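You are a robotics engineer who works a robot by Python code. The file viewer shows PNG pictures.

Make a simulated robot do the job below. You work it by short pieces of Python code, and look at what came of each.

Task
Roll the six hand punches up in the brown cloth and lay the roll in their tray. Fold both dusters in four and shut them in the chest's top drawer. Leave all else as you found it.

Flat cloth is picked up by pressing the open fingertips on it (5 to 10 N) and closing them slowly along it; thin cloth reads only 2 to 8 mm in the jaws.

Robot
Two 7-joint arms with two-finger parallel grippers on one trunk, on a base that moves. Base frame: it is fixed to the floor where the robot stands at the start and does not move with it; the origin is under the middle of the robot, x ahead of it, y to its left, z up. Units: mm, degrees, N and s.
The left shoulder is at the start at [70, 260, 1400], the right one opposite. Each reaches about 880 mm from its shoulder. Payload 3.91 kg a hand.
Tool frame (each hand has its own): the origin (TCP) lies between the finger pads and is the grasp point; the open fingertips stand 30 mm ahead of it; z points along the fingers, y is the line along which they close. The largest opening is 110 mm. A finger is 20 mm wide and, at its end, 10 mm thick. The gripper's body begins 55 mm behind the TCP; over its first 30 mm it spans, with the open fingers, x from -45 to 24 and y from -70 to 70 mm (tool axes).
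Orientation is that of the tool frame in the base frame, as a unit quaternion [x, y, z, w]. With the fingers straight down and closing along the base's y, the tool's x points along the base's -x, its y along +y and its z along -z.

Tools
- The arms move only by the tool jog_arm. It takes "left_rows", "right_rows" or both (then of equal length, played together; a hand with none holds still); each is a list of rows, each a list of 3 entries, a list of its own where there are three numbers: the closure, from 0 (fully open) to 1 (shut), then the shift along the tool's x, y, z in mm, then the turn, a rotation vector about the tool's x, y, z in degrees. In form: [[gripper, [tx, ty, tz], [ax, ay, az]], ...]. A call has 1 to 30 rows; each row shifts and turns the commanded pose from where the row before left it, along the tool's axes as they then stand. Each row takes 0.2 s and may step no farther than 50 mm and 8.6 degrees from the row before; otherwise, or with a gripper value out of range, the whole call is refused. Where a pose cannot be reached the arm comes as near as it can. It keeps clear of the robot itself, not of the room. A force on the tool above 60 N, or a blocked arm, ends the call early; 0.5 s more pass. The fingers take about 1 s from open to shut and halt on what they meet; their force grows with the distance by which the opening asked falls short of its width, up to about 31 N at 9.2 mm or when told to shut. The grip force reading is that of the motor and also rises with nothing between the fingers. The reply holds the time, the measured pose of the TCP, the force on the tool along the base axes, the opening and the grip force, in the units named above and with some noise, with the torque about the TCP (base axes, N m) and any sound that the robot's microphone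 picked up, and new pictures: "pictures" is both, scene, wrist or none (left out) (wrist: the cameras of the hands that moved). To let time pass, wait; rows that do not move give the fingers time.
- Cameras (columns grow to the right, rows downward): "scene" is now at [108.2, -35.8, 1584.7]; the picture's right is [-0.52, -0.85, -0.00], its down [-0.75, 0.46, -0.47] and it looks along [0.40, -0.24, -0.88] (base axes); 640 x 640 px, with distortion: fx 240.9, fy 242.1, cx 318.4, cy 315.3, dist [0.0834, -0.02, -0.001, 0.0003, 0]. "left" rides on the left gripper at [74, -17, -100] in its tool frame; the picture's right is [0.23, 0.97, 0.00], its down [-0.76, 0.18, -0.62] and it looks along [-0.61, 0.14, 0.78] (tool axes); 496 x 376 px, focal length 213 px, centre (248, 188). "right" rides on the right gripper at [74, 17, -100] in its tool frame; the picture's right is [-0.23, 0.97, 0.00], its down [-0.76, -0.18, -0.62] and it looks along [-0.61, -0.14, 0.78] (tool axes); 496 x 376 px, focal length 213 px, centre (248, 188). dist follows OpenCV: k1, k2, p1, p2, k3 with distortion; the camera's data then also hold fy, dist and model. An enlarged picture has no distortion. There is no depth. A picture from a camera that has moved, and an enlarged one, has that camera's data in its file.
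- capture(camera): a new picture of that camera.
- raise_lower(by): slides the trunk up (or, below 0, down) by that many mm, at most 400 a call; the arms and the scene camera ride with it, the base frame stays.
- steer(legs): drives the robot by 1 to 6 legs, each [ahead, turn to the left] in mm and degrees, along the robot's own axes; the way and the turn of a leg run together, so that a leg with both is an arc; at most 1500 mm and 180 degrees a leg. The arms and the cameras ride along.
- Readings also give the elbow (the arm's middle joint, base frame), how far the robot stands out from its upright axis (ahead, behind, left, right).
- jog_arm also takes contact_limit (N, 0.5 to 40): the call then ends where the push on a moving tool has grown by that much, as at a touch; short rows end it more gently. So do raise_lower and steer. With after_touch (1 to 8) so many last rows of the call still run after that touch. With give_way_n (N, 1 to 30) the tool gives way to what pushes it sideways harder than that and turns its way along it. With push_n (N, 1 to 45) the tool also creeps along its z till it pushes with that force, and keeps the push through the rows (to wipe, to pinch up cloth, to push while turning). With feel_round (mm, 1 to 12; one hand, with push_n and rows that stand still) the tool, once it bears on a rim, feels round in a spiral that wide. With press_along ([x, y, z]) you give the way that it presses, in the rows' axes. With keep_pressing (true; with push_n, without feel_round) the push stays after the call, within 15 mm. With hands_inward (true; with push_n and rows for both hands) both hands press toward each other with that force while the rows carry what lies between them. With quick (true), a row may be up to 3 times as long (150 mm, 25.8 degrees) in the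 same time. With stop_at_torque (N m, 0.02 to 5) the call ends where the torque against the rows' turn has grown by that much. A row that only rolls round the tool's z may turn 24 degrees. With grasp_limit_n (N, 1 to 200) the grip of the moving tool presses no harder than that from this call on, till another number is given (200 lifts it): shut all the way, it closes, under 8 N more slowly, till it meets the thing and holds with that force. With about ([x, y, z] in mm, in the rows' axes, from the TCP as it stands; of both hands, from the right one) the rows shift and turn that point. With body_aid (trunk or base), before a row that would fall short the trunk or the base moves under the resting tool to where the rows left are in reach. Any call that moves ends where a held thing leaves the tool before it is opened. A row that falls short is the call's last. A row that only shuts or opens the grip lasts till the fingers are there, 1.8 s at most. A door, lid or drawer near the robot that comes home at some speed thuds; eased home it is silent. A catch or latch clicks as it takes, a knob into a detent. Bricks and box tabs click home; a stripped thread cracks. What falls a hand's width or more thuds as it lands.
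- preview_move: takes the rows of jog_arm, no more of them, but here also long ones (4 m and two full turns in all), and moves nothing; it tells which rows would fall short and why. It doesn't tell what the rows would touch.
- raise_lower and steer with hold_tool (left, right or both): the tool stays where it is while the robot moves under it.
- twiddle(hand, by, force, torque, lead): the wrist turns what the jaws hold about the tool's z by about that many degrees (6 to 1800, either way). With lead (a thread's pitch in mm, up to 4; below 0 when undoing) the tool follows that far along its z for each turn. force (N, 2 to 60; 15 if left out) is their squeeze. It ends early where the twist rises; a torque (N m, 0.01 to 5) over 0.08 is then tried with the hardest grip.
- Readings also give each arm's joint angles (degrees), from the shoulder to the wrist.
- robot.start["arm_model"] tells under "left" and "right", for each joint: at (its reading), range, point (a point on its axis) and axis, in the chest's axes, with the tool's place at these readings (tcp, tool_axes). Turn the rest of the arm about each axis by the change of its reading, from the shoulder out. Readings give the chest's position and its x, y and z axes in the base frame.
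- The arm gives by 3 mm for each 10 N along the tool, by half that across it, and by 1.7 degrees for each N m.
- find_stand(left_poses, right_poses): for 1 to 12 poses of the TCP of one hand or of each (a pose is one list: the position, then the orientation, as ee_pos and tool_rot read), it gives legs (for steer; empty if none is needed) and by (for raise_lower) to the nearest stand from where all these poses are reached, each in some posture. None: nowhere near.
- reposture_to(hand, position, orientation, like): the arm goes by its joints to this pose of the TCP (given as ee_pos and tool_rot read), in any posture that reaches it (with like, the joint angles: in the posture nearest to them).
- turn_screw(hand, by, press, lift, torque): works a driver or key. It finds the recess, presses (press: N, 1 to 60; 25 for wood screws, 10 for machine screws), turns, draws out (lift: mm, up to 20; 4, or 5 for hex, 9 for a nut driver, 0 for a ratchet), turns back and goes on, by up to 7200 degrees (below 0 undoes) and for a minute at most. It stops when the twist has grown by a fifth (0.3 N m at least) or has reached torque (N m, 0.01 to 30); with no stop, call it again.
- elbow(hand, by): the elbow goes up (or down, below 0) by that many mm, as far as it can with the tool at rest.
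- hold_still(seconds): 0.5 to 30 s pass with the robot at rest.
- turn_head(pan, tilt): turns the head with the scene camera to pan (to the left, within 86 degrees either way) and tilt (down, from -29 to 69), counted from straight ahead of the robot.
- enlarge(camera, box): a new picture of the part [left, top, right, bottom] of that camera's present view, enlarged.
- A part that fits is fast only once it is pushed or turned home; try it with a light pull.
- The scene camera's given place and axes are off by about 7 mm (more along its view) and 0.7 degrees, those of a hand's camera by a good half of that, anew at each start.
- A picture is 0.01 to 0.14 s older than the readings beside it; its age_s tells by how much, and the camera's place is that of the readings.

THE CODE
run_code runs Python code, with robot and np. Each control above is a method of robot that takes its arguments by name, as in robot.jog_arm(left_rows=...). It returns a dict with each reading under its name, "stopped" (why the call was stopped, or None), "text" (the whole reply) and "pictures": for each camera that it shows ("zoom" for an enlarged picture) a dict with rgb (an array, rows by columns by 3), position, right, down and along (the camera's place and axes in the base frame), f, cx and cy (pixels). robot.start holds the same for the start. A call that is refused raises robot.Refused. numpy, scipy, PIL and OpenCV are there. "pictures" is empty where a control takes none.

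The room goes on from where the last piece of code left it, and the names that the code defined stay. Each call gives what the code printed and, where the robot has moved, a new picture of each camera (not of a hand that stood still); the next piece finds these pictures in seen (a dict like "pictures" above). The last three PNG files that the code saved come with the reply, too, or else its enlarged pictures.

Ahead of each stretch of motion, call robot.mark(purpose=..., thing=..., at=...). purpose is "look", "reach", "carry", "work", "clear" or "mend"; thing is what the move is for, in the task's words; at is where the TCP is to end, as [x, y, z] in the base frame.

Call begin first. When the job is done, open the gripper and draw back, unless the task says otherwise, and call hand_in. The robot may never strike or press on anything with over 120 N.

Request:
begin()

```text
The code runs in /workdir/runs/start0.
time_s: 0.0
left_ee_pos: [457.2, 18.8, 967.2]
left_tool_rot: [0.0, 1.0, -0.001, 0.001]
left_contact_force: [0.0, 0.0, 0.0]
left_ft_torque: [0.0, 0.0, 0.0]
left_finger_gap: 110.0
left_finger_force: 0.0
left_joint angles: [19.2, -8.3, -35.8, 94.0, 11.5, -114.6, 25.9]
left_elbow: [216.0, 188.0, 1058.0]
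right_ee_pos: [307.5, -375.4, 956.8]
right_tool_rot: [0.001, 1.0, 0.0, 0.0]
right_contact_force: [0.0, 0.0, 0.0]
right_ft_torque: [0.0, 0.0, 0.0]
right_finger_gap: 110.0
right_finger_force: 0.0
right_joint angles: [57.2, 64.1, -92.4, 126.4, -71.1, -30.0, 147.7]
right_elbow: [231.0, -587.0, 1295.0]
trunk travel left (down, up): [-910.0, 30.0]
robot x, y, heading: [-1.0, 2.4, 0.2]
stands out: [510.0, 280.0, 320.0, 660.0]
chest position: [0.2, -0.3, 1400.4]
chest axes: [[1.0, 0.0, -0.0001], [0.0, 1.0, 0.0002], [0.0001, -0.0002, 1.0]]
head pan, tilt: [-31.4, 62.1]
at 0 s; pictures: scene, right, left
```

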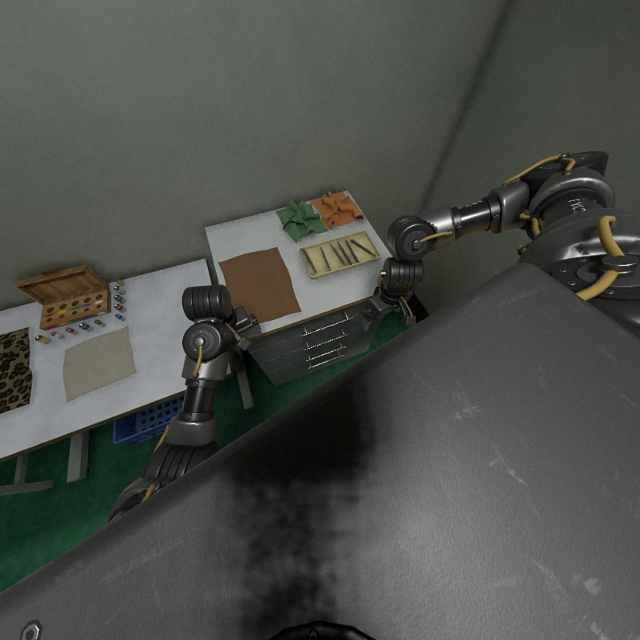

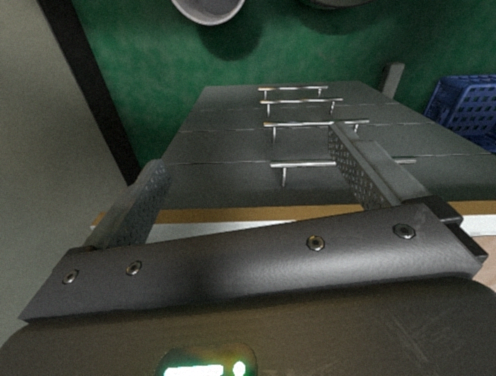

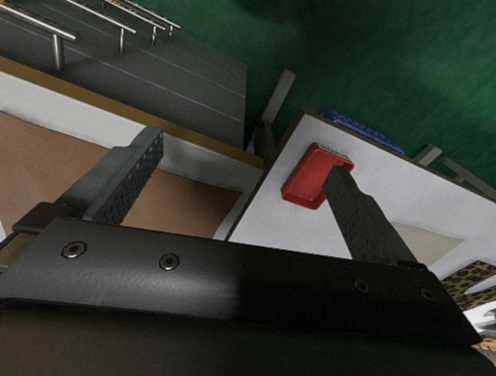

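```python
import numpy as np, cv2, json
from PIL import Image
print(robot.start.keys())
for k,v in robot.start['pictures'].items():
    print(k,{a:(b if a!='rgb' else b.shape) for a,b in v.items()})
print(robot.start['arm_model'])
z=robot.enlarge(camera='scene',box=[195,170,425,400])
print(z['text'])
z0=z['pictures']['zoom']
z=robot.enlarge(camera='scene',box=[270,180,390,300])
z1=z['pictures']['zoom']
print({a:(b if a!='rgb' else b.shape) for a,b in z1.items()})
z=robot.enlarge(camera='scene',box=[205,230,325,350])
z2=z['pictures']['zoom']
```

```text
dict_keys(['stopped', 'text', 'time_s', 'left_ee_pos', 'left_tool_rot', 'left_contact_force', 'left_ft_torque', 'left_finger_gap', 'left_finger_force', 'left_joint angles', 'left_elbow', 'right_ee_pos', 'right_tool_rot', 'right_contact_force', 'right_ft_torque', 'right_finger_gap', 'right_finger_force', 'right_joint angles', 'right_elbow', 'trunk travel left (down, up)', 'robot x, y, heading', 'stands out', 'chest position', 'chest axes', 'head pan, tilt', 'pictures', 'arm_model'])
scene {'position': array([ 108.2,  -35.8, 1584.7]), 'right': array([-5.210e-01, -8.535e-01, -1.000e-04]), 'down': array([-0.7545,  0.4606, -0.4675]), 'along': array([ 0.3991, -0.2435, -0.884 ]), 'f': 240.9, 'cx': 318.4, 'cy': 315.3, 'fy': 242.1, 'dist': array([ 0.0834, -0.02  , -0.001 ,  0.0003,  0.    ]), 'model': 'radial', 'age_s': 0.121, 'rgb': (640, 640, 3)}
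right {'position': array([ 234.5, -357.5, 1056.9]), 'right': array([2.287e-01, 9.735e-01, 6.000e-04]), 'down': array([ 0.7615, -0.1793,  0.6229]), 'along': array([ 0.6065, -0.142 , -0.7823]), 'f': 213.2, 'cx': 248.0, 'cy': 188.0, 'age_s': 0.099, 'rgb': (376, 496, 3)}
left {'position': array([ 383.9,    2.3, 1067.2]), 'right': array([-0.2284,  0.9736, -0.002 ]), 'down': array([0.7606, 0.1797, 0.6239]), 'along': array([ 0.6078,  0.1411, -0.7815]), 'f': 213.2, 'cx': 248.0, 'cy': 188.0, 'age_s': 0.096, 'rgb': (376, 496, 3)}
{'left': {'at': [19.24, -8.29, -35.82, 93.97, 11.53, -114.64, 25.9], 'range': [[-66.0, 170.0], [-23.0, 147.0], [-147.0, 147.0], [2.0, 144.0], [-84.0, 84.0], [-115.0, 115.0], [-172.0, 172.0]], 'point': [[69.8, 188.1, 0.0], [69.8, 260.5, 0.0], [106.9, 244.1, -106.0], [216.1, 187.9, -342.7], [393.4, 50.4, -275.5], [456.7, 19.7, -243.0], [456.8, 19.6, -298.0]], 'axis': [[0.0, -1.0, 0.0002], [0.9441, 0.0001, 0.3296], [-0.3262, 0.1444, 0.9342], [-0.5911, -0.8024, -0.0823], [-0.3764, 0.1841, 0.908], [-0.4365, -0.8997, 0.0015], [-0.0015, 0.0024, 1.0]], 'slides': [False, False, False, False, False, False, False], 'tcp': [457.0, 19.3, -433.0], 'tool_axes': [[-1.0, -0.0003, -0.0015], [-0.0003, 1.0, -0.0024], [0.0015, -0.0024, -1.0]]}, 'right': {'at': [57.16, 64.12, -92.42, 126.45, -71.13, -30.05, 147.68], 'range': [[-66.0, 170.0], [-23.0, 147.0], [-147.0, 147.0], [2.0, 144.0], [-84.0, 84.0], [-115.0, 115.0], [-172.0, 172.0]], 'point': [[69.8, -187.5, 0.1], [69.8, -259.8, 0.1], [111.5, -362.0, -26.7], [231.3, -586.8, -105.6], [340.1, -395.7, -186.1], [307.3, -374.9, -253.2], [307.3, -374.9, -308.2]], 'axis': [[0.0, -1.0, 0.0002], [-0.5422, -0.0002, -0.8402], [0.3668, -0.8997, -0.2365], [0.5736, 0.0186, 0.8189], [0.7302, -0.4647, -0.5009], [0.5367, 0.8437, -0.0003], [-0.0004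, -0.0001, -1.0]], 'slides': [False, False, False, False, False, False, False], 'tcp': [307.3, -374.9, -443.2], 'tool_axes': [[-1.0, 0.0025, 0.0004], [0.0025, 1.0, -0.0001], [-0.0004, -0.0001, -1.0]]}}
2.83 times; it has an f, cx and cy of its own
{'position': array([ 108.2,  -35.8, 1584.7]), 'right': array([-5.210e-01, -8.535e-01, -1.000e-04]), 'down': array([-0.7545,  0.4606, -0.4675]), 'along': array([ 0.3991, -0.2435, -0.884 ]), 'f': 1292.6, 'cx': 258.5, 'cy': 712.9, 'age_s': 0.121, 'rgb': (640, 640, 3)}
at 0 s; pictures: 002_zoom.png, 003_zoom.png, 004_zoom.png
```

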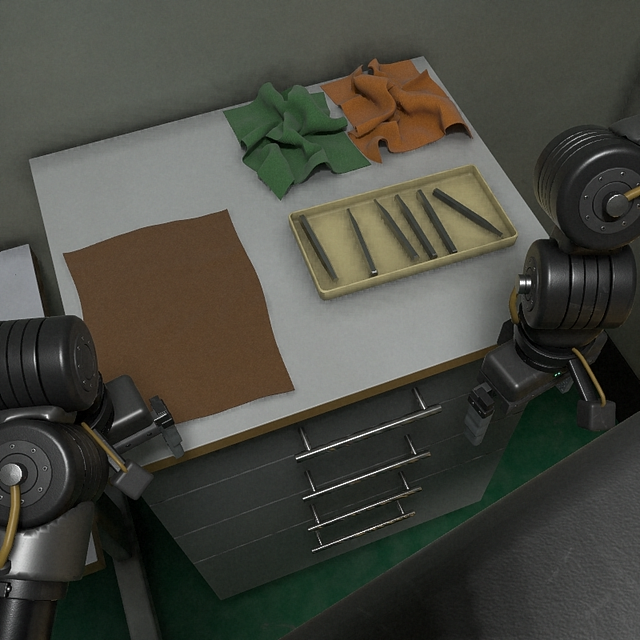

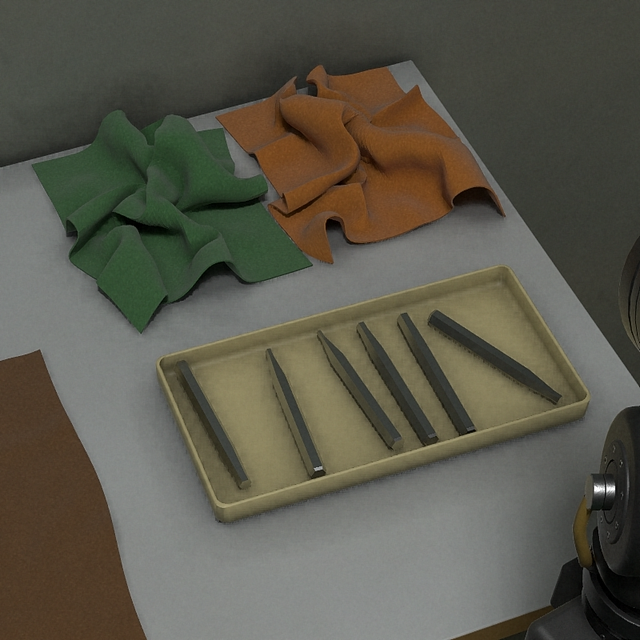

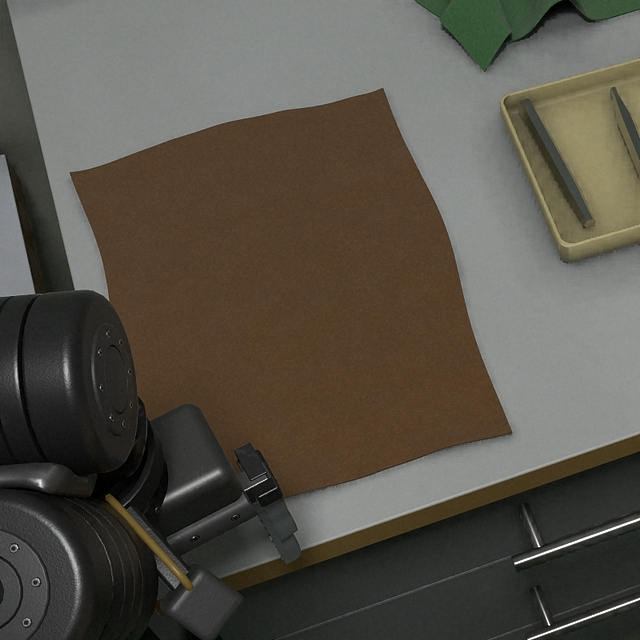

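```python
from scipy.spatial.transform import Rotation as Rot
def ray(p,u,v):
    fy=p.get('fy',p['f'])
    if 'dist' in p:
        K=np.array([[p['f'],0,p['cx']],[0,fy,p['cy']],[0,0,1]])
        x,y=cv2.undistortPointsIter(np.array([[[u,v]]],float),K,np.array(p['dist']),None,None,(3,100,1e-9))[0,0]
    else:
        x=(u-p['cx'])/p['f']; y=(v-p['cy'])/fy
    d=x*np.array(p['right'])+y*np.array(p['down'])+np.array(p['along'])
    return np.array(p['position'],float),d/np.linalg.norm(d)
def onz(p,u,v,z):
    o,d=ray(p,u,v); return o+d*(z-o[2])/d[2]
def proj(p,P):
    P=np.atleast_2d(np.array(P,float))-p['position']
    Z=P@p['along']; x=P@p['right']/Z; y=P@p['down']/Z
    if 'dist' in p:
        k1,k2,p1,p2,k3=p['dist']; r=x*x+y*y; s=1+k1*r+k2*r*r+k3*r**3
        x,y=x*s+2*p1*x*y+p2*(r+2*x*x), y*s+p1*(r+2*y*y)+2*p2*x*y
    return np.stack([p['cx']+p['f']*x,p['cy']+p.get('fy',p['f'])*y],-1)
def tri(*obs):
    A=np.zeros((3,3));b=np.zeros(3);R=[]
    for p,u,v in obs:
        o,d=ray(p,u,v);M=np.eye(3)-np.outer(d,d);A+=M;b+=M@o;R.append((o,M))
    X=np.linalg.solve(A,b)
    return X.round(1),[round(float(np.linalg.norm(M@(X-o))),1) for o,M in R]
def save(p,n,s=1):
    im=p['rgb'] if isinstance(p,dict) else p
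    if s!=1: im=cv2.resize(im,None,fx=s,fy=s,interpolation=cv2.INTER_CUBIC)
    Image.fromarray(im).save(n)
def zoom(c,box): return robot.enlarge(camera=c,box=list(box))['pictures']['zoom']
np.set_printoptions(suppress=True,precision=1,linewidth=150)
zr=zoom('right',[240,70,440,230])
zl=zoom('left',[0,0,300,260])
zs=zoom('scene',[290,290,380,380])
```

```text
at 0 s; pictures: 005_zoom.png, 006_zoom.png, 007_zoom.png
```

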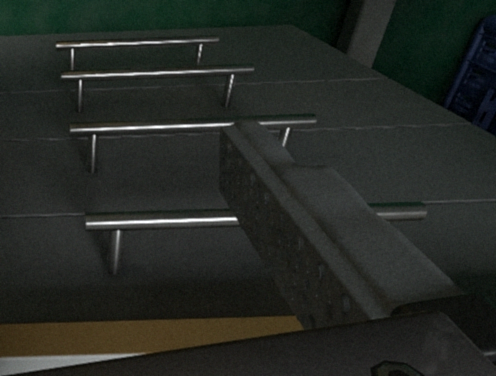

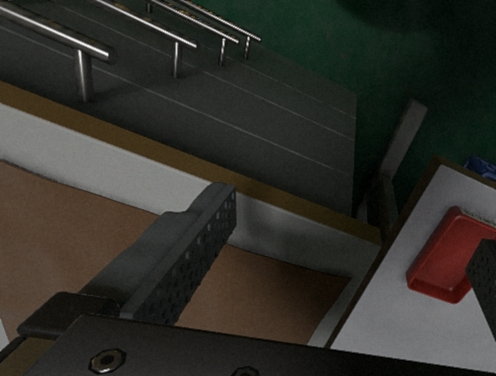

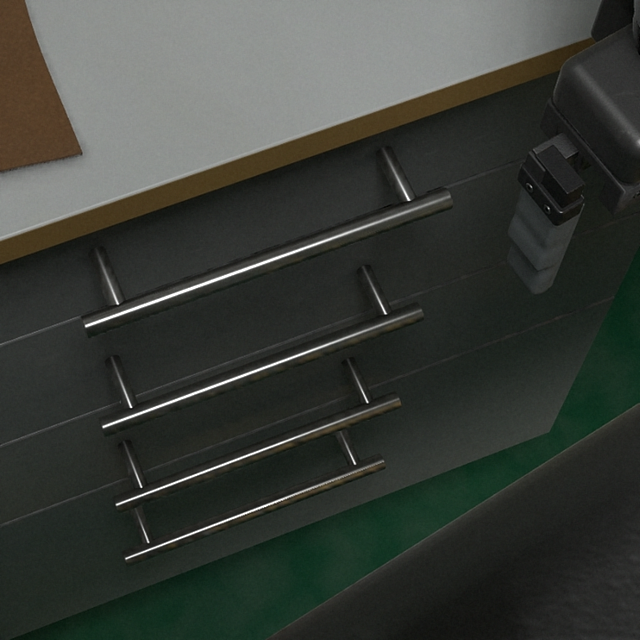

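```python
print('top handle L',tri((zs,85,326),(zr,426,211),(zl,113,57)))
print('top handle R',tri((zs,451,198),(zr,86,222)))
print('2 L',tri((zs,104,426),(zr,316,119),(zl,197,46)))
print('2 R',tri((zs,422,314),(zr,70,129)))
print('3 L',tri((zs,117,505),(zr,254,70),(zl,238,42)))
print('3 R',tri((zs,400,402),(zr,62,76)))
print('4 R',tri((zs,384,463),(zr,56,45)))
print('post L',tri((zs,98,250),(zl,85,99)))
print('post R',tri((zs,385,151),(zr,116,270)))
for h in [800,820,840,860,880]:
    print(h,'edge scene',onz(zs,0,238,h),onz(zs,590,38,h),'left',onz(zl,0,102,h),onz(zl,378,245,h),'right',onz(zr,0,357,h),onz(zr,200,347,h))
```

```text
top handle L (array([ 435.3, -163.6,  797.6]), [10.4, 4.1, 6.3])
top handle R (array([ 392.3, -359.2,  801.8]), [6.2, 6.2])
2 L (array([ 435.3, -164.5,  650. ]), [10.6, 4.7, 6.1])
2 R (array([ 394.8, -361.3,  648.7]), [7.8, 7.8])
3 L (array([ 436.6, -164.9,  502.5]), [13.1, 6.9, 6.5])
3 R (array([ 395.3, -362.2,  499.8]), [8.5, 8.5])
4 R (array([ 396.8, -364.6,  364.6]), [8.4, 8.4])
post L (array([ 465.8, -188.7,  799.5]), [8.8, 8.8])
post R (array([ 432.1, -346.1,  802.2]), [6.2, 6.2])
800 edge scene [ 487.9 -147.3  800. ] [ 427.9 -475.7  800. ] left [ 492.  -257.1  800. ] [552.3  62.  800. ] right [ 502.6 -444.9  800. ] [ 526.  -298.4  800. ]
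820 edge scene [ 478.2 -144.5  820. ] [ 419.7 -464.5  820. ] left [ 483.9 -237.7  820. ] [539.7  57.5 820. ] right [ 481.8 -438.   820. ] [ 503.3 -303.   820. ]
840 edge scene [ 468.5 -141.6  840. ] [ 411.6 -453.3  840. ] left [ 475.8 -218.3  840. ] [527.1  53.  840. ] right [ 460.9 -431.2  840. ] [ 480.6 -307.6  840. ]
860 edge scene [ 458.8 -138.8  860. ] [ 403.4 -442.   860. ] left [ 467.7 -198.9  860. ] [514.5  48.6 860. ] right [ 440.  -424.4  860. ] [ 458.  -312.2  860. ]
880 edge scene [ 449.2 -135.9  880. ] [ 395.3 -430.8  880. ] left [ 459.6 -179.5  880. ] [501.9  44.1 880. ] right [ 419.1 -417.6  880. ] [ 435.3 -316.8  880. ]
at 0 s; pictures: none, as the robot has not moved
```

```python
def ortho(p,z,x0,x1,y0,y1,s=1.0,ang=0,org=(0,0),grid=50):
    # picture: up=+x, right=-y in frame rotated by ang about org
    xs=np.arange(x1,x0,-1/s); ys=np.arange(y1,y0,-1/s)
    X,Y=np.meshgrid(xs,ys,indexing='ij'); c,sn=np.cos(np.radians(ang)),np.sin(np.radians(ang))
    P=np.stack([org[0]+c*X-sn*Y,org[1]+sn*X+c*Y,np.full_like(X,z)],-1).reshape(-1,3)
    uv=proj(p,P).reshape(X.shape+(2,)).astype(np.float32)
    im=cv2.remap(p['rgb'],uv[...,0],uv[...,1],cv2.INTER_CUBIC)
    if grid:
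        ov=im.copy()
        for x in np.arange(np.ceil(x0/grid)*grid,x1,grid):
            r=int((x1-x)*s); cv2.line(ov,(0,r),(im.shape[1],r),(255,255,0),1)
        for y in np.arange(np.ceil(y0/grid)*grid,y1,grid):
            r=int((y1-y)*s); cv2.line(ov,(r,0),(r,im.shape[0]),(255,255,0),1)
        im=cv2.addWeighted(im,0.75,ov,0.25,0)
        for x in np.arange(np.ceil(x0/grid)*grid,x1,grid):
            cv2.putText(im,str(int(x)),(2,int((x1-x)*s)-2),0,0.4,(255,255,0),1)
        for y in np.arange(np.ceil(y0/grid)*grid,y1,grid):
            cv2.putText(im,str(int(y)),(int((y1-y)*s)+2,12),0,0.4,(255,255,0),1)
    return im
save(ortho(z0,878,300,1100,-700,200,1.1),'o.png')
for n,(u,v) in dict(BL=(29,160),BR=(424,56),FR1=(490,350),FL1=(150,464),cBL=(64,253),cBR=(227,210),cFR=(295,390),tBL=(290,215),tBR=(474,165),tFR=(518,236),tFL=(323,293)).items():
    print(n,onz(z0,u,v,878))
zc=zoom('scene',[0,230,260,490])
zg=zoom('scene',[270,185,330,245])
```

```text
BL [997.2 -49.6 878. ]
BR [ 891.4 -666.1  878. ]
FR1 [ 393.6 -420.3  878. ]
FL1 [471.3  -5.5 878. ]
cBL [808.  -31.3 878. ]
cBR [ 763.2 -249.5  878. ]
cFR [ 469.  -190.1  878. ]
tBL [ 710.2 -318.9  878. ]
tBR [ 655.4 -590.2  878. ]
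tFR [ 518.3 -561.8  878. ]
tFL [ 573.4 -290.3  878. ]
at 0 s; pictures: o.png
```

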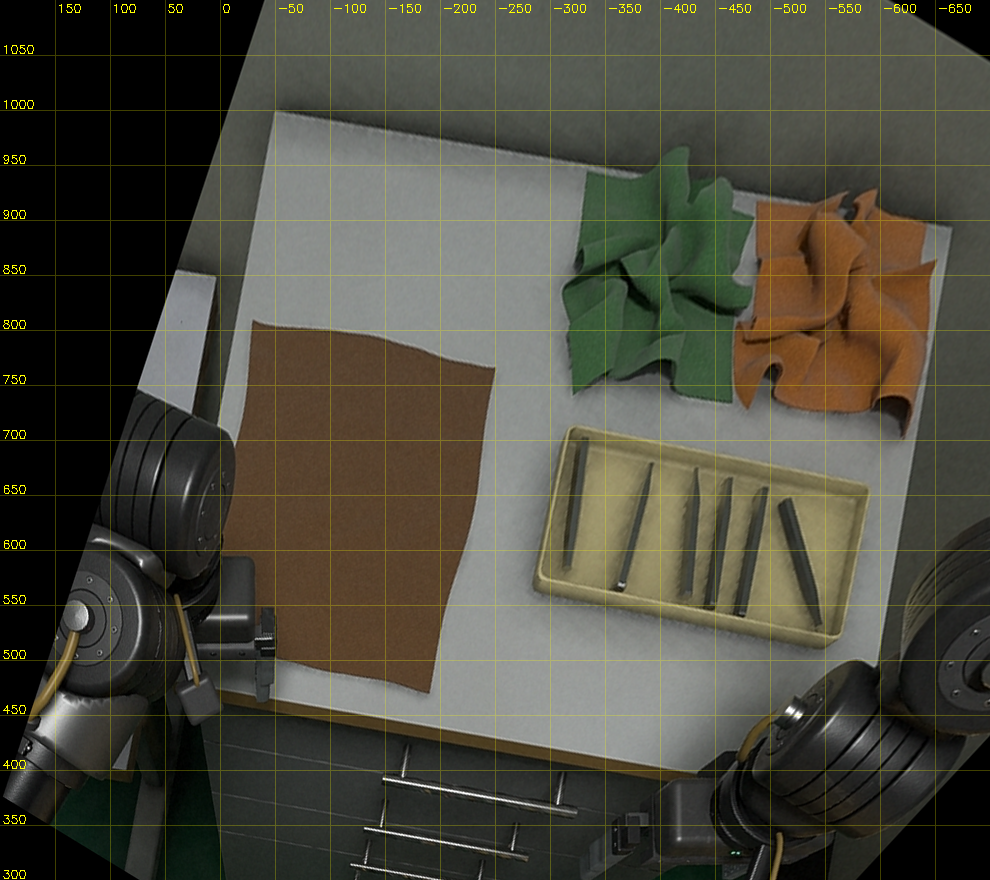

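```python
S0=robot.start['pictures']['scene'];R0=robot.start['pictures']['right'];L0=robot.start['pictures']['left']
za=zoom('right',[130,0,420,120])
zb=zoom('left',[220,0,496,230])
zc=zoom('scene',[80,300,300,520])
```

```text
at 0 s; pictures: 010_zoom.png, 011_zoom.png, 012_zoom.png
```

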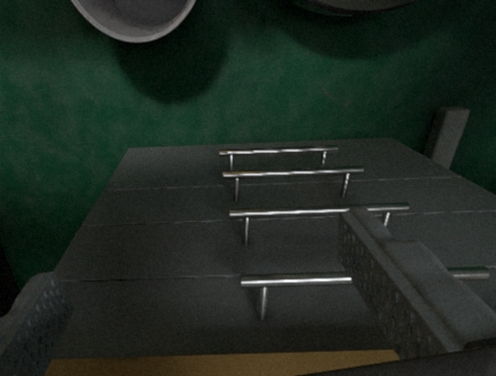

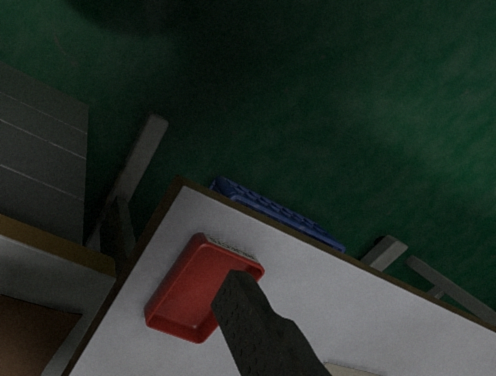

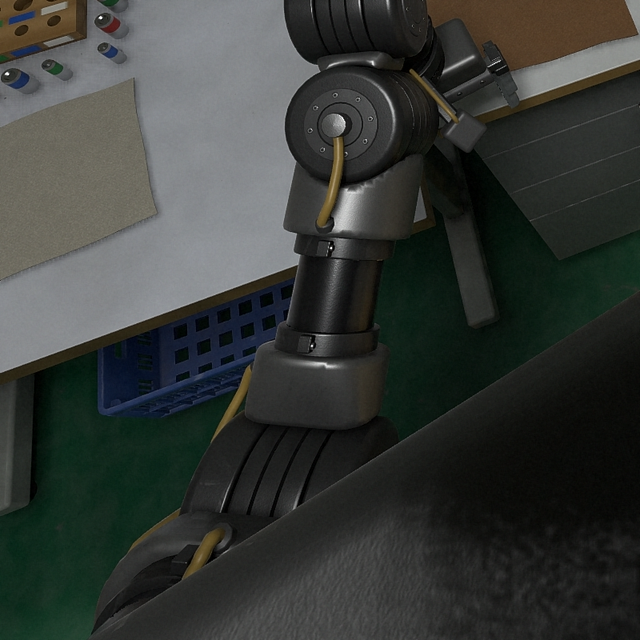

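```python
print('side table corner',tri((zb,181,178),(zc,434,226)))
print('foot',tri((zb,159,116),(zc,482,322)))
print('chest bottom L',tri((zb,88,104),(zc,560,259)), onz(zb,88,104,0), onz(zc,560,259,0))
print('chest bottom R',tri((za,129,149),(zs,549,432)))
for h in (0,150,300):
    print(h,'bucket',onz(za,72,0,h),onz(za,138,41,h),onz(za,195,3,h),'base',onz(za,292,0,h),onz(za,350,15,h),onz(za,410,2,h))
print('top corner L',onz(zl,378,245,878), 'cloth FL',onz(zl,350,278,878))
print(onz(R0,92,222,878))
```

```text
side table corner (array([482. , 125.2, 663.6]), [10.0, 10.0])
foot (array([ 538.2,  248.4, -140.3]), [4.9, 4.9])
chest bottom L (array([546.5,  30.7, -55.8]), [0.0, 0.0]) [538.4  29.3   0. ] [531.6  28.4   0. ]
chest bottom R (array([ 407.5, -585.5,   81.3]), [8.5, 8.5])
0 bucket [ 118.3 -619.8    0. ] [ 218.3 -503.6    0. ] [ 184.3 -360.3    0. ] base [ 227.8 -153.5    0. ] [282.5 -30.1   0. ] [290.1  97.    0. ]
150 bucket [ 134.8 -582.5  150. ] [ 220.6 -482.9  150. ] [ 191.4 -359.9  150. ] base [ 228.8 -182.5  150. ] [275.7 -76.6 150. ] [282.2  32.5 150. ]
300 bucket [ 151.3 -545.3  300. ] [ 222.9 -462.1  300. ] [ 198.6 -359.5  300. ] base [ 229.7 -211.4  300. ] [ 268.9 -123.1  300. ] [274.3 -32.  300. ]
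top corner L [503.2  44.5 878. ] cloth FL [538.7  31.2 878. ]
[ 381.3 -588.6  878. ]
at 0 s; pictures: none, as the robot has not moved
```

```python
import time
LOG=[robot.start]
def keep(r,quiet=False):
    global ST
    ST=r; LOG.append(r)
    if not quiet: show(r)
    return r
def show(r):
    print('t',r['time_s'],'stopped:',r['stopped'])
    for h in ('left','right'):
        if h+'_ee_pos' in r:
            print(' ',h,r[h+'_ee_pos'],'F',r[h+'_contact_force'],'gap',r[h+'_finger_gap'],'gf',r[h+'_finger_force'],'elb',r[h+'_elbow'],'q',r[h+'_joint angles'])
robot.mark(purpose='reach',thing='hand punches',at=[335,-440,957])
r=keep(robot.steer(legs=[[100,-10]]))
print(r['text'])
```

```text
t 1.9 stopped: None
  left [551.6, -69.4, 967.6] F [0.0, -0.1, 0.1] gap 110.0 gf 0.1 elb [344.9, 138.0, 1058.0] q [19.2, -8.3, -35.8, 94.0, 11.5, -114.6, 25.9]
  right [335.4, -431.1, 957.7] F [0.0, 0.1, 0.0] gap 110.0 gf 0.0 elb [224.0, -627.0, 1295.0] q [57.2, 64.1, -92.4, 126.5, -71.2, -30.0, 147.7]
time_s: 1.9
left_ee_pos: [551.6, -69.4, 967.6]
left_tool_rot: [0.088, 0.996, -0.001, 0.001]
left_contact_force: [0.0, -0.1, 0.1]
left_ft_torque: [0.02, 0.01, 0.0]
left_finger_gap: 110.0
left_finger_force: 0.1
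left_joint angles: [19.2, -8.3, -35.8, 94.0, 11.5, -114.6, 25.9]
left_elbow: [344.9, 138.0, 1058.0]
right_ee_pos: [335.4, -431.1, 957.7]
right_tool_rot: [0.09, 0.996, 0.0, 0.0]
right_contact_force: [0.0, 0.1, 0.0]
right_ft_torque: [-0.01, -0.01, -0.01]
right_finger_gap: 110.0
right_finger_force: 0.0
right_joint angles: [57.2, 64.1, -92.4, 126.5, -71.2, -30.0, 147.7]
right_elbow: [224.0, -627.0, 1295.0]
trunk travel left (down, up): [-910.0, 30.0]
robot x, y, heading: [98.5, -8.1, -10.2]
stands out: [510.0, 280.0, 320.0, 650.0]
chest position: [98.0, -7.7, 1400.4]
chest axes: [[0.9845, -0.1756, 0.0013], [0.1756, 0.9845, -0.0005], [-0.0012, 0.0007, 1.0]]
head pan, tilt: [-31.4, 62.1]
at 2 s; pictures: scene, right, left
```

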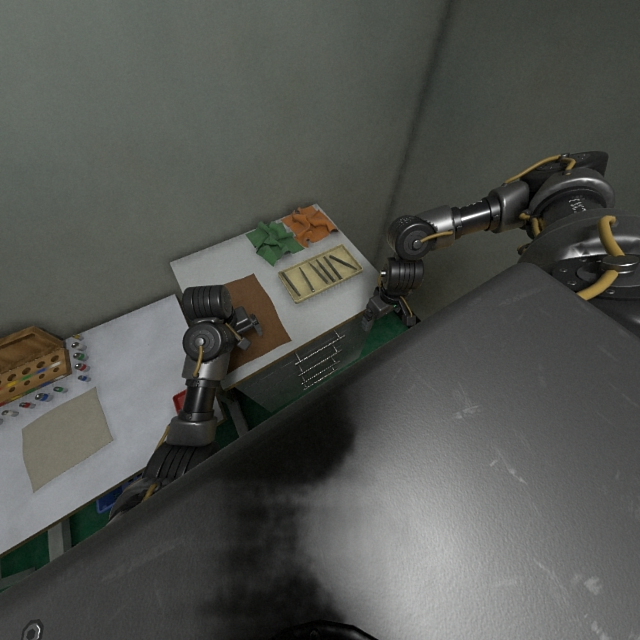

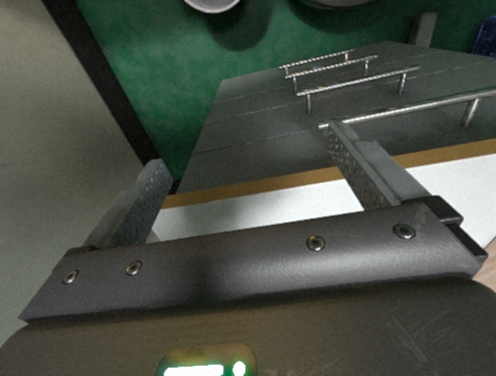

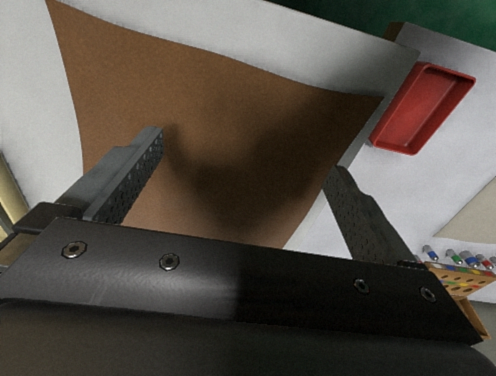

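```python
T_WALL0=time.time()
S1=seen['scene'];R1=seen['right'];L1=seen['left']
zs1=zoom('scene',[205,265,365,425])
zl1=zoom('left',[280,0,460,136])
zr1=zoom('right',[270,30,496,200])
```

```text
at 2 s; pictures: 015_zoom.png, 016_zoom.png, 017_zoom.png
```

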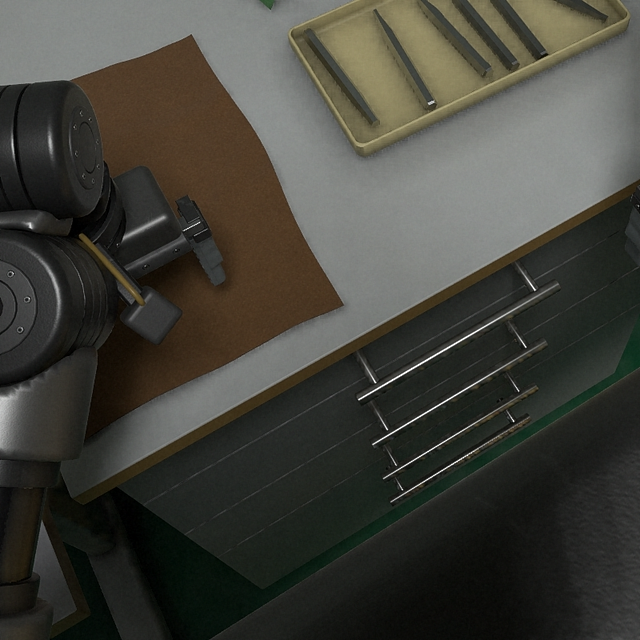

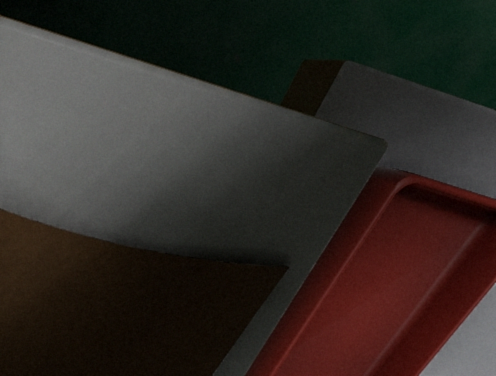

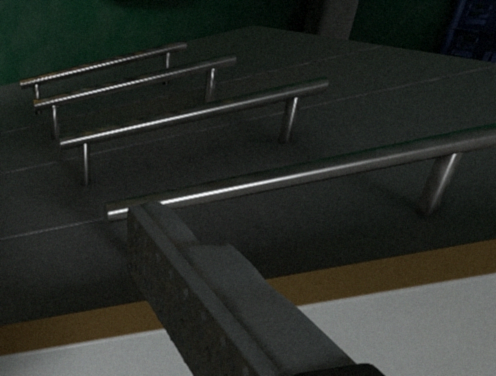

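```python
zt1=zoom('scene',[272,225,372,325])
zd1=zoom('scene',[242,185,342,285])
zall1=zoom('scene',[160,180,400,420])
```

```text
at 2 s; pictures: 018_zoom.png, 019_zoom.png, 020_zoom.png
```

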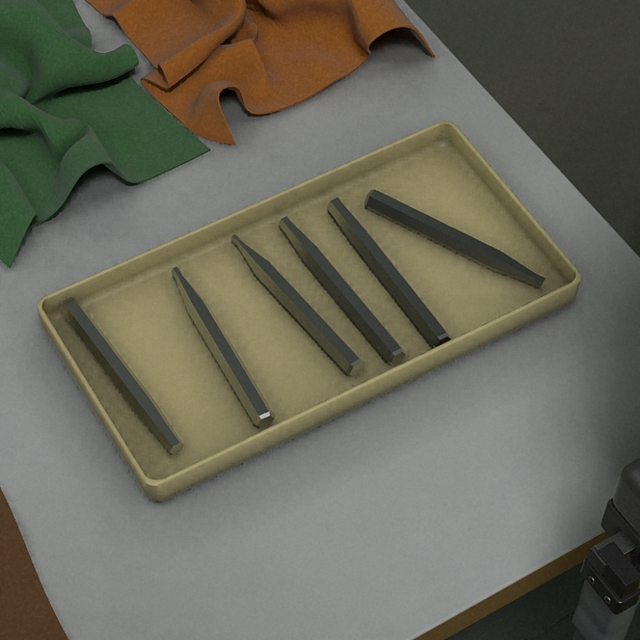

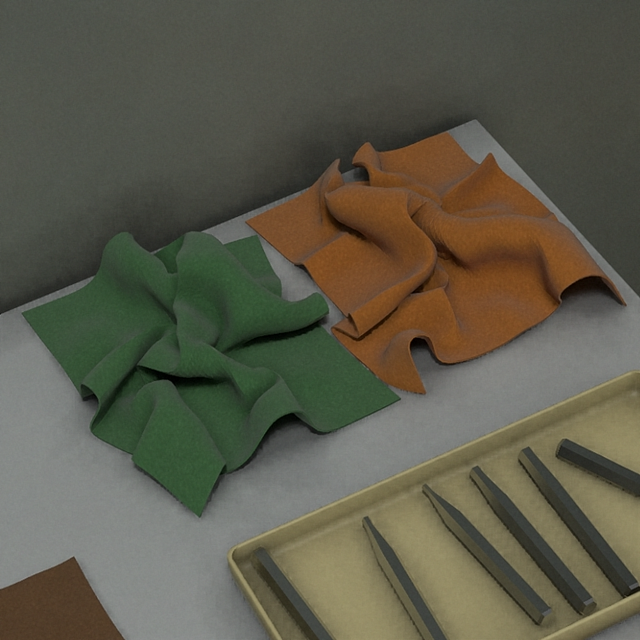

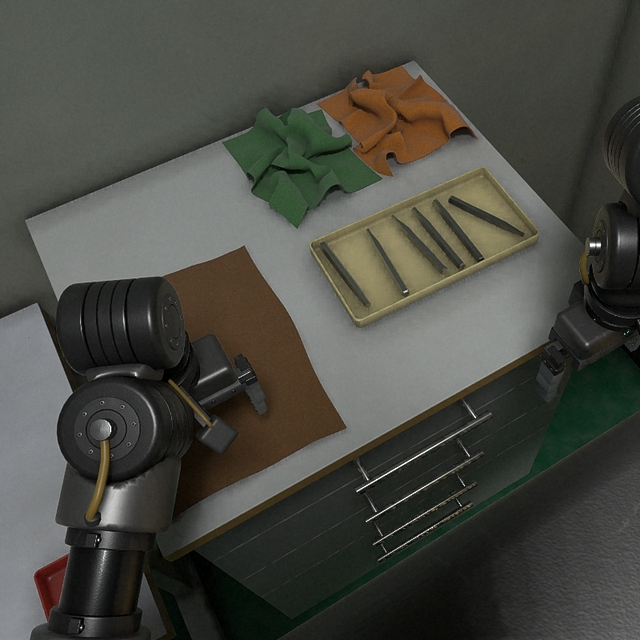

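```python
from scipy.optimize import least_squares
CAL={c:np.zeros(6) for c in ('scene','left','right')}
def cal(p,c,par=None):
    par=CAL[c] if par is None else par
    M=np.stack([p['right'],p['down'],p['along']],1)
    U,_,Vt=np.linalg.svd(M);M=U@Vt
    q=dict(p);q['position']=p['position']+M@par[:3]
    M2=M@Rot.from_rotvec(np.radians(par[3:])).as_matrix()
    q['right'],q['down'],q['along']=M2.T
    return q
def pose(r,h): return np.array(r[h+'_ee_pos'],float),Rot.from_quat(r[h+'_tool_rot']).as_matrix()
OBS=[] # name,cam,pic,u,v,sigma
def ob(n,c,p,u,v,s=1.5): OBS.append((n,c,p,u,v,s))
for n,l in {
 'h1L':[('scene',zs,85,326),('right',zr,426,211),('left',zl,113,57),('scene',zs1,358,399)],
 'h1R':[('scene',zs,451,198),('right',zr,86,222),('scene',zs1,558,286),('right',zr1,106,212)],
 'h2L':[('scene',zs,104,426),('right',zr,316,119),('left',zl,197,46),('scene',zs1,373,445),('right',zr1,328,84)],
 'h2R':[('scene',zs,422,314),('right',zr,70,129),('scene',zs1,547,344),('right',zr1,61,144)],
 'h3L':[('scene',zs,117,505),('right',zr,254,70),('left',zl,238,42),('scene',zs1,384,478),('right',zr1,235,60)],
 'h3R':[('scene',zs,400,402),('right',zr,62,76),('scene',zs1,537,388),('right',zr1,34,104)],
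 'h4R':[('scene',zs,384,463),('right',zr,56,45),('scene',zs1,529,417),('right',zr1,21,83)],
 'h4L':[('scene',zs,126,558),('right',zr,218,40),('left',zl,262,39),('scene',zs1,392,501),('right',zr1,186,46)],
 'p1L':[('scene',zs,98,250),('left',zl,85,99),('scene',zs1,358,354),('right',zr1,424,212)],
 'TFL':[('left',zl,379,245),('left',zl1,387,141),('scene',zs1,73,499)],
 'TBL':[('scene',z0,29,160),('scene',zall1,25,219)],
 'TBR':[('scene',z1,411,60),('scene',zd1,476,119)],
 'CFL':[('left',zl,350,278),('left',zl1,289,267)],
 'CFR':[('scene',z2,512,434),('scene',zs1,344,304),('scene',zs,81,153)],
 'CBR':[('scene',z2,383,89),('scene',zs1,191,36)],
 'Cg1':[('scene',z1,312,265),('scene',zd1,400,399)],
 'Cg2':[('scene',z1,33,165),('scene',zd1,22,314)],
 }.items():
    for c,p,u,v in l: ob(n,c,p,u,v,2.0 if c!='scene' else 1.5)
KNOWN={}
def bundle(verbose=True):
    global H,PTS
    names=sorted({o[0] for o in OBS if o[0] not in KNOWN})
    X0=[]
    for n in names:
        oo=[(cal(o[2],o[1]),o[3],o[4]) for o in OBS if o[0]==n]
        X0.append(onz(*oo[0],878) if n[0] in 'TC' else tri(*oo)[0])
    x0=np.r_[CAL['scene'],CAL['left'],CAL['right'],878,np.ravel(X0)]
    def res(x):
        C=dict(scene=x[:6],left=x[6:12],right=x[12:18]);P=dict(zip(names,x[19:].reshape(-1,3)));P.update(KNOWN)
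        r=[]
        for n,c,p,u,v,s in OBS: r+=list((proj(cal(p,c,C[c]),P[n])[0]-[u,v])/s)
        r+=list(C['scene']/[6,6,9,.6,.6,.6])+list(C['left']/[3.5,3.5,4.5,.35,.35,.35])+list(C['right']/[3.5,3.5,4.5,.35,.35,.35])
        for n in names:
            if n[0]=='T': r.append((P[n][2]-x[18])/0.5)
            if n[0]=='C': r.append((P[n][2]-x[18]-1.5)/1.0)
        if HM is not None: r.append((x[18]-HM)/0.5)
        return np.array(r)
    s=least_squares(res,x0,loss='soft_l1');x=s.x
    CAL.update(scene=x[:6],left=x[6:12],right=x[12:18]);H=x[18];PTS=dict(zip(names,x[19:].reshape(-1,3)))
    cov=np.linalg.inv(s.jac.T@s.jac)
    print({k:np.round(v,2).tolist() for k,v in CAL.items()},'H',round(H,1),'+-',np.sqrt(cov[18,18]).round(1))
    r=res(x)
    print('rms',np.sqrt(np.mean(r**2)),[(o[0],o[1],r[2*i:2*i+2].round(1).tolist()) for i,o in enumerate(OBS) if abs(r[2*i:2*i+2]).max()>2])
    if verbose:
        for n in names: print(n,PTS[n])
HM=None
bundle()
for h,p in (('right',R1),('left',L1)):
    P,R=pose(ST,h)
    print(h,[proj(cal(p,h),P+R@np.array([x,y,30]))[0].round(1).tolist() for y in (-55,55) for x in (10,-10)])
zf=zoom('right',[120,90,400,240]);zf2=zoom('left',[100,90,380,240])
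for h,p in (('right',zf),('left',zf2)):
    P,R=pose(ST,h);im=p['rgb'].copy()
    for y in (-55,55,-65,65):
        for x in (10,-10):
            cv2.circle(im,tuple(proj(cal(p,h),P+R@np.array([x,y,30]))[0].round().astype(int).tolist()),1,(255,0,0),-1)
    save(im,h+'f.png',2)
```

```text
{'scene': [0.03, -4.53, 0.79, 0.7, -0.25, 0.75], 'left': [-0.42, -1.68, 0.86, 0.08, -0.16, -0.22], 'right': [1.74, 1.59, 0.08, -0.04, 0.18, -0.03]} H 902.4 +- 3.9
rms 0.44998342936846186 [('p1L', 'scene', [-0.0, -2.4])]
CBR [ 762.6 -252.   903.9]
CFL [514.9  26.9 904.1]
CFR [ 472.4 -189.8  903.8]
Cg1 [ 730.1 -462.1  903.9]
Cg2 [ 940.2 -337.2  903.9]
TBL [1001.9  -59.2  902.4]
TBR [ 887.4 -662.8  902.4]
TFL [486.5  38.2 902.3]
h1L [ 439.3 -164.1  803.4]
h1R [ 401.3 -359.9  801.7]
h2L [ 438.9 -164.9  661.5]
h2R [ 401.4 -359.8  657.7]
h3L [ 440.3 -165.5  516.9]
h3R [ 401.9 -360.4  513.2]
h4L [ 441.2 -165.9  393. ]
h4R [ 403.1 -360.7  388.9]
p1L [ 473.  -191.6  801.1]
right [[164.5, 156.8], [176.6, 179.1], [324.5, 122.8], [324.6, 150.2]]
left [[166.5, 126.9], [166.5, 154.2], [327.8, 161.8], [315.8, 183.9]]
at 2 s; pictures: rightf.png, leftf.png
```

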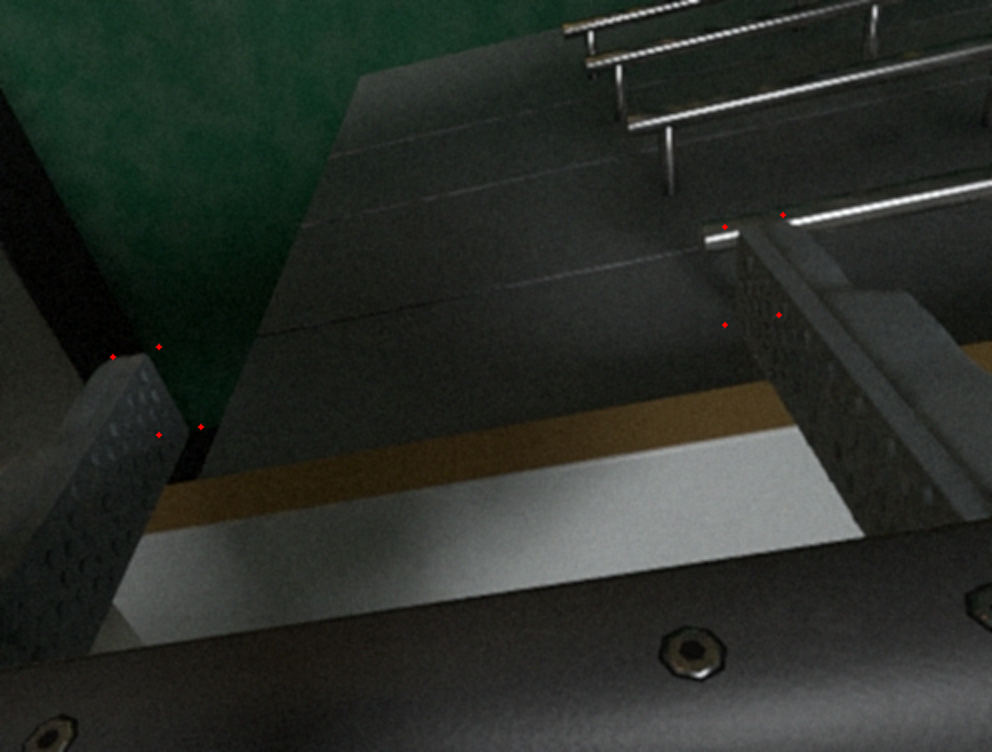

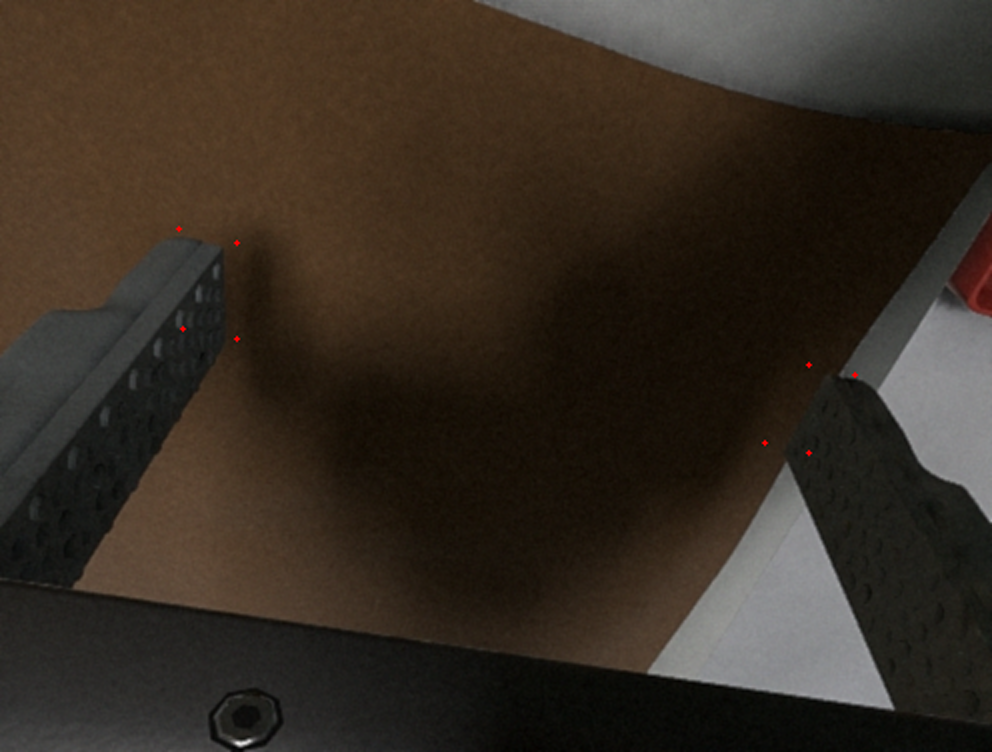

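```python
ANG=-10.7;ORG=np.array([429.5,-263.5]);RC=Rot.from_euler('z',ANG,degrees=True).as_matrix()
def B(u,v,w=0): return RC@np.array([u,v,0.])+[ORG[0],ORG[1],H+w]
def C(P): return RC.T@(np.array(P,float)-[ORG[0],ORG[1],H])
def px(p,c,u,v,w=0): return C(onz(cal(p,c),u,v,H+w))
def top(p,c,u0,u1,v0,v1,w=0,s=2,grid=20): return ortho(cal(p,c),H+w,u0,u1,v0,v1,s,ANG,ORG,grid)
print('edge',px(zs,'scene',0,238),px(zs,'scene',590,38),px(zl,'left',0,102),px(zr,'right',0,357),px(zr1,'right',0,352),px(zr1,'right',495,277),px(zl1,'left',0,16))
save(top(zall1,'scene',-40,560,-340,340,0,1.4,50),'a.png')
save(top(zt1,'scene',70,280,-310,10,8,3,20),'b.png')
for k in PTS: print(k,C(PTS[k]))
print(C(ST['left_ee_pos']),C(ST['right_ee_pos']),C(ST['chest position']))
```

```text
edge [  1.7 128.4   0. ] [  -0.1 -164.     0. ] [  0.2 107.3   0. ] [  -3.3 -148.     0. ] [  -4.3 -170.4    0. ] [ 0.5 20.4  0. ] [  0.6 211.7   0. ]
CBR [325.1  73.1   1.5]
CFL [ 30.  301.2   1.8]
CFR [28.5 80.4  1.4]
Cg1 [ 332.2 -139.3    1.5]
Cg2 [515.5  22.4   1.5]
TBL [524.5 307.   -0. ]
TBR [ 524.1 -307.3   -0. ]
TFL [  0.  307.1  -0. ]
h1L [ -8.8  99.5 -99. ]
h1R [  -9.8 -100.  -100.7]
h2L [  -9.1   98.6 -240.8]
h2R [  -9.8  -99.9 -244.7]
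h3L [  -7.6   98.3 -385.5]
h3R [  -9.2 -100.3 -389.2]
h4L [  -6.7   98.1 -509.3]
h4R [  -7.8 -100.4 -513.5]
p1L [  29.4   78.7 -101.3]
[ 83.9 213.4  65.2] [ -61.3 -182.2   55.3] [-373.2  189.8  498. ]
at 2 s; pictures: a.png, b.png
```

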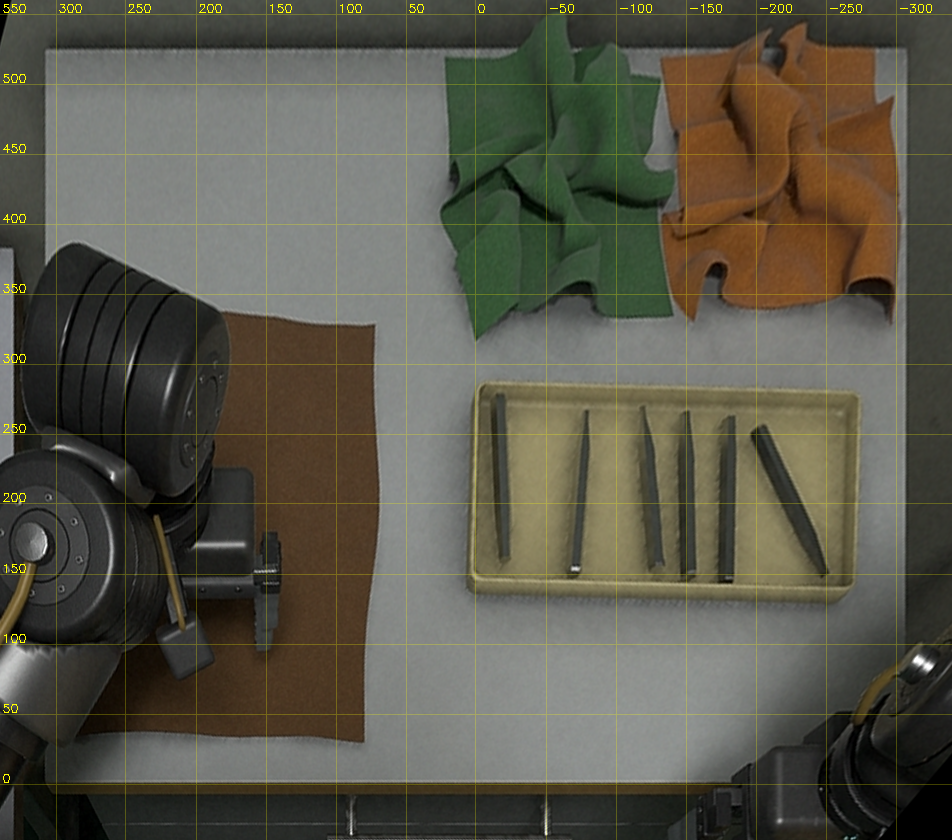

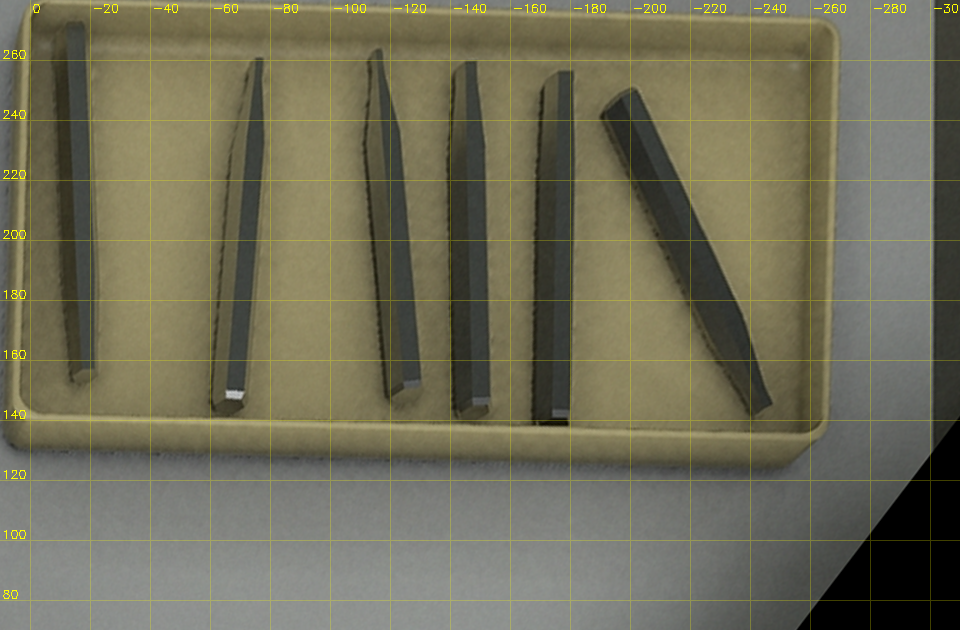

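```python
from scipy.spatial.transform import Slerp
D0=np.diag([-1.,1,-1])
def O(yaw=0,lu=0,lv=0):
    return RC@Rot.from_euler('y',-lu,degrees=True).as_matrix()@Rot.from_euler('x',lv,degrees=True).as_matrix()@Rot.from_euler('z',yaw,degrees=True).as_matrix()@D0
def W(u,v,w,yaw=0,gap=None,lu=0,lv=0,R=None,d=30):
    # waypoint by the fingertips' middle (chest frame)
    R=O(yaw,lu,lv) if R is None else R
    return (B(u,v,w)-d*R[:,2],R,gap)
GAP={'left':110.,'right':110.}
def tip(h,r=None):
    P,R=pose(r or ST,h);return C(P+30*R[:,2])
def plan(wps,step=42,astep=7.8,smooth=1.6,starts=None):
    hs=list(wps);seq={}
    for h in hs:
        P,R=pose(ST,h) if starts is None else starts[h][:2];g=GAP[h];s=[(P,R,g)]
        for p,r_,gg in wps[h]:
            g=g if gg is None else gg;s.append((np.array(p,float),r_,g))
        seq[h]=s
    steps=np.broadcast_to(step,(max(len(s) for s in seq.values())-1,))
    def cost(s): return np.array([max(np.linalg.norm(b[0]-a[0])/steps[i],np.degrees(Rot.from_matrix(a[1].T@b[1]).magnitude())/astep,abs(a[2]-b[2])/40,0.3) for i,(a,b) in enumerate(zip(s,s[1:]))])
    cs={h:cost(seq[h]) for h in hs}
    if len({len(c) for c in cs.values()})==1:
        m=np.max(list(cs.values()),0);cs={h:m for h in hs}
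    T=max(c.sum() for c in cs.values());N=int(np.ceil(T+smooth-1e-6));out={};poses={}
    for h in hs:
        t=np.r_[0,np.cumsum(cs[h])];t=t/t[-1]*(N-smooth);s=seq[h]
        sl=Slerp(t,Rot.from_matrix([a[1] for a in s]));PP=np.array([a[0] for a in s]);GG=[a[2] for a in s]
        rows=[];P,R=s[0][:2];poses[h]=[]
        for k in range(1,N+1):
            tt=np.clip(np.linspace(k-smooth,k,15),0,t[-1])
            p=np.array([np.interp(tt,t,PP[:,i]).mean() for i in range(3)]);r_=sl(tt).mean().as_matrix();g=np.interp(tt,t,GG).mean()
            rows.append([float(np.clip(1-g/110,0,1)),(R.T@(p-P)).tolist(),np.degrees(Rot.from_matrix(R.T@r_).as_rotvec()).tolist()]);P,R=p,r_;poses[h].append((p,r_,g))
        out[h+'_rows']=rows
    return out,poses
def prev(left=None,right=None,**k):
    rows,_=plan({h:w for h,w in (('left',left),('right',right)) if w},**k)
    n=len(next(iter(rows.values())))
    if n>30: rows={a:b[:30] for a,b in rows.items()}
    print(n,'rows:',robot.preview_move(**rows)['text'])
def go(left=None,right=None,step=42,astep=7.8,smooth=1.6,quiet=False,**k):
    wps={h:w for h,w in (('left',left),('right',right)) if w}
    rows,poses=plan(wps,step,astep,smooth);n=len(next(iter(rows.values())))
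    for i in range(0,n,30):
        r=robot.jog_arm(**{a:b[i:i+30] for a,b in rows.items()},**k);keep(r,True)
        if r['stopped']: break
    for h in wps: GAP[h]=poses[h][-1][2]
    if not quiet or r['stopped']: rep(list(wps),{h:poses[h][-1] for h in wps})
    return r
def rep(hs=('left','right'),tg=None):
    r=ST;print('t',r['time_s'],'stopped:',r['stopped'],[l for l in r['text'].split('\n') if l and l.split(':')[0] not in r])
    for h in hs:
        e='' if not tg else ' err %s'%(RC.T@(pose(r,h)[0]-tg[h][0]))
        print(' ',h,'tip',tip(h),e,'F',RC.T@r[h+'_contact_force'],'gap',r[h+'_finger_gap'],'gf',r[h+'_finger_force'],'elb',C(r[h+'_elbow']).round(),'q',np.round(r[h+'_joint angles']))
def grip(hs,gap,n=1,quiet=False,**k):
    if isinstance(hs,str): hs=[hs]
    r=keep(robot.jog_arm(**{h+'_rows':[[float(1-gap/110),[0,0,0],[0,0,0]]]*n for h in hs},**k),True)
    for h in hs: GAP[h]=gap
    if not quiet: rep(hs)
    return r
def mark(p,t,w): robot.mark(purpose=p,thing=t,at=[round(float(x),1) for x in w[0]])
wr=[W(40,-195,80,8,80),W(200,-217.5,65,25,36)]
wl=[W(70,280,80,-30,80),W(70,390,100,-90,40,lv=-20)]
prev(left=wl,right=wr)
prev(right=wr+[W(200,-217.5,4,25,36),W(200,-200,70,25),W(120,188,50,90),W(120,188,3,90)],step=49,astep=8.5)
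```

```text
14 rows: left hand would fall short: row 2, 3, 4, 5, 6, 7, 8, 9, 10, 11, 12, 13, 14 (row 2: joint 6 at its end (1 is at the shoulder); short by 18.0 mm and 7.0 degrees; another posture of the arm reaches the last pose; with body_aid the robot looks for a place from which the rows are in reach)
19 rows: right hand would fall short: row 17, 18 (row 17: the arm would meet the other arm; short by 26.0 mm and 4.0 degrees; the last pose is in reach with the trunk moved by -300.0 mm; with body_aid the robot looks for a place from which the rows are in reach)
at 2 s; pictures: scene
```

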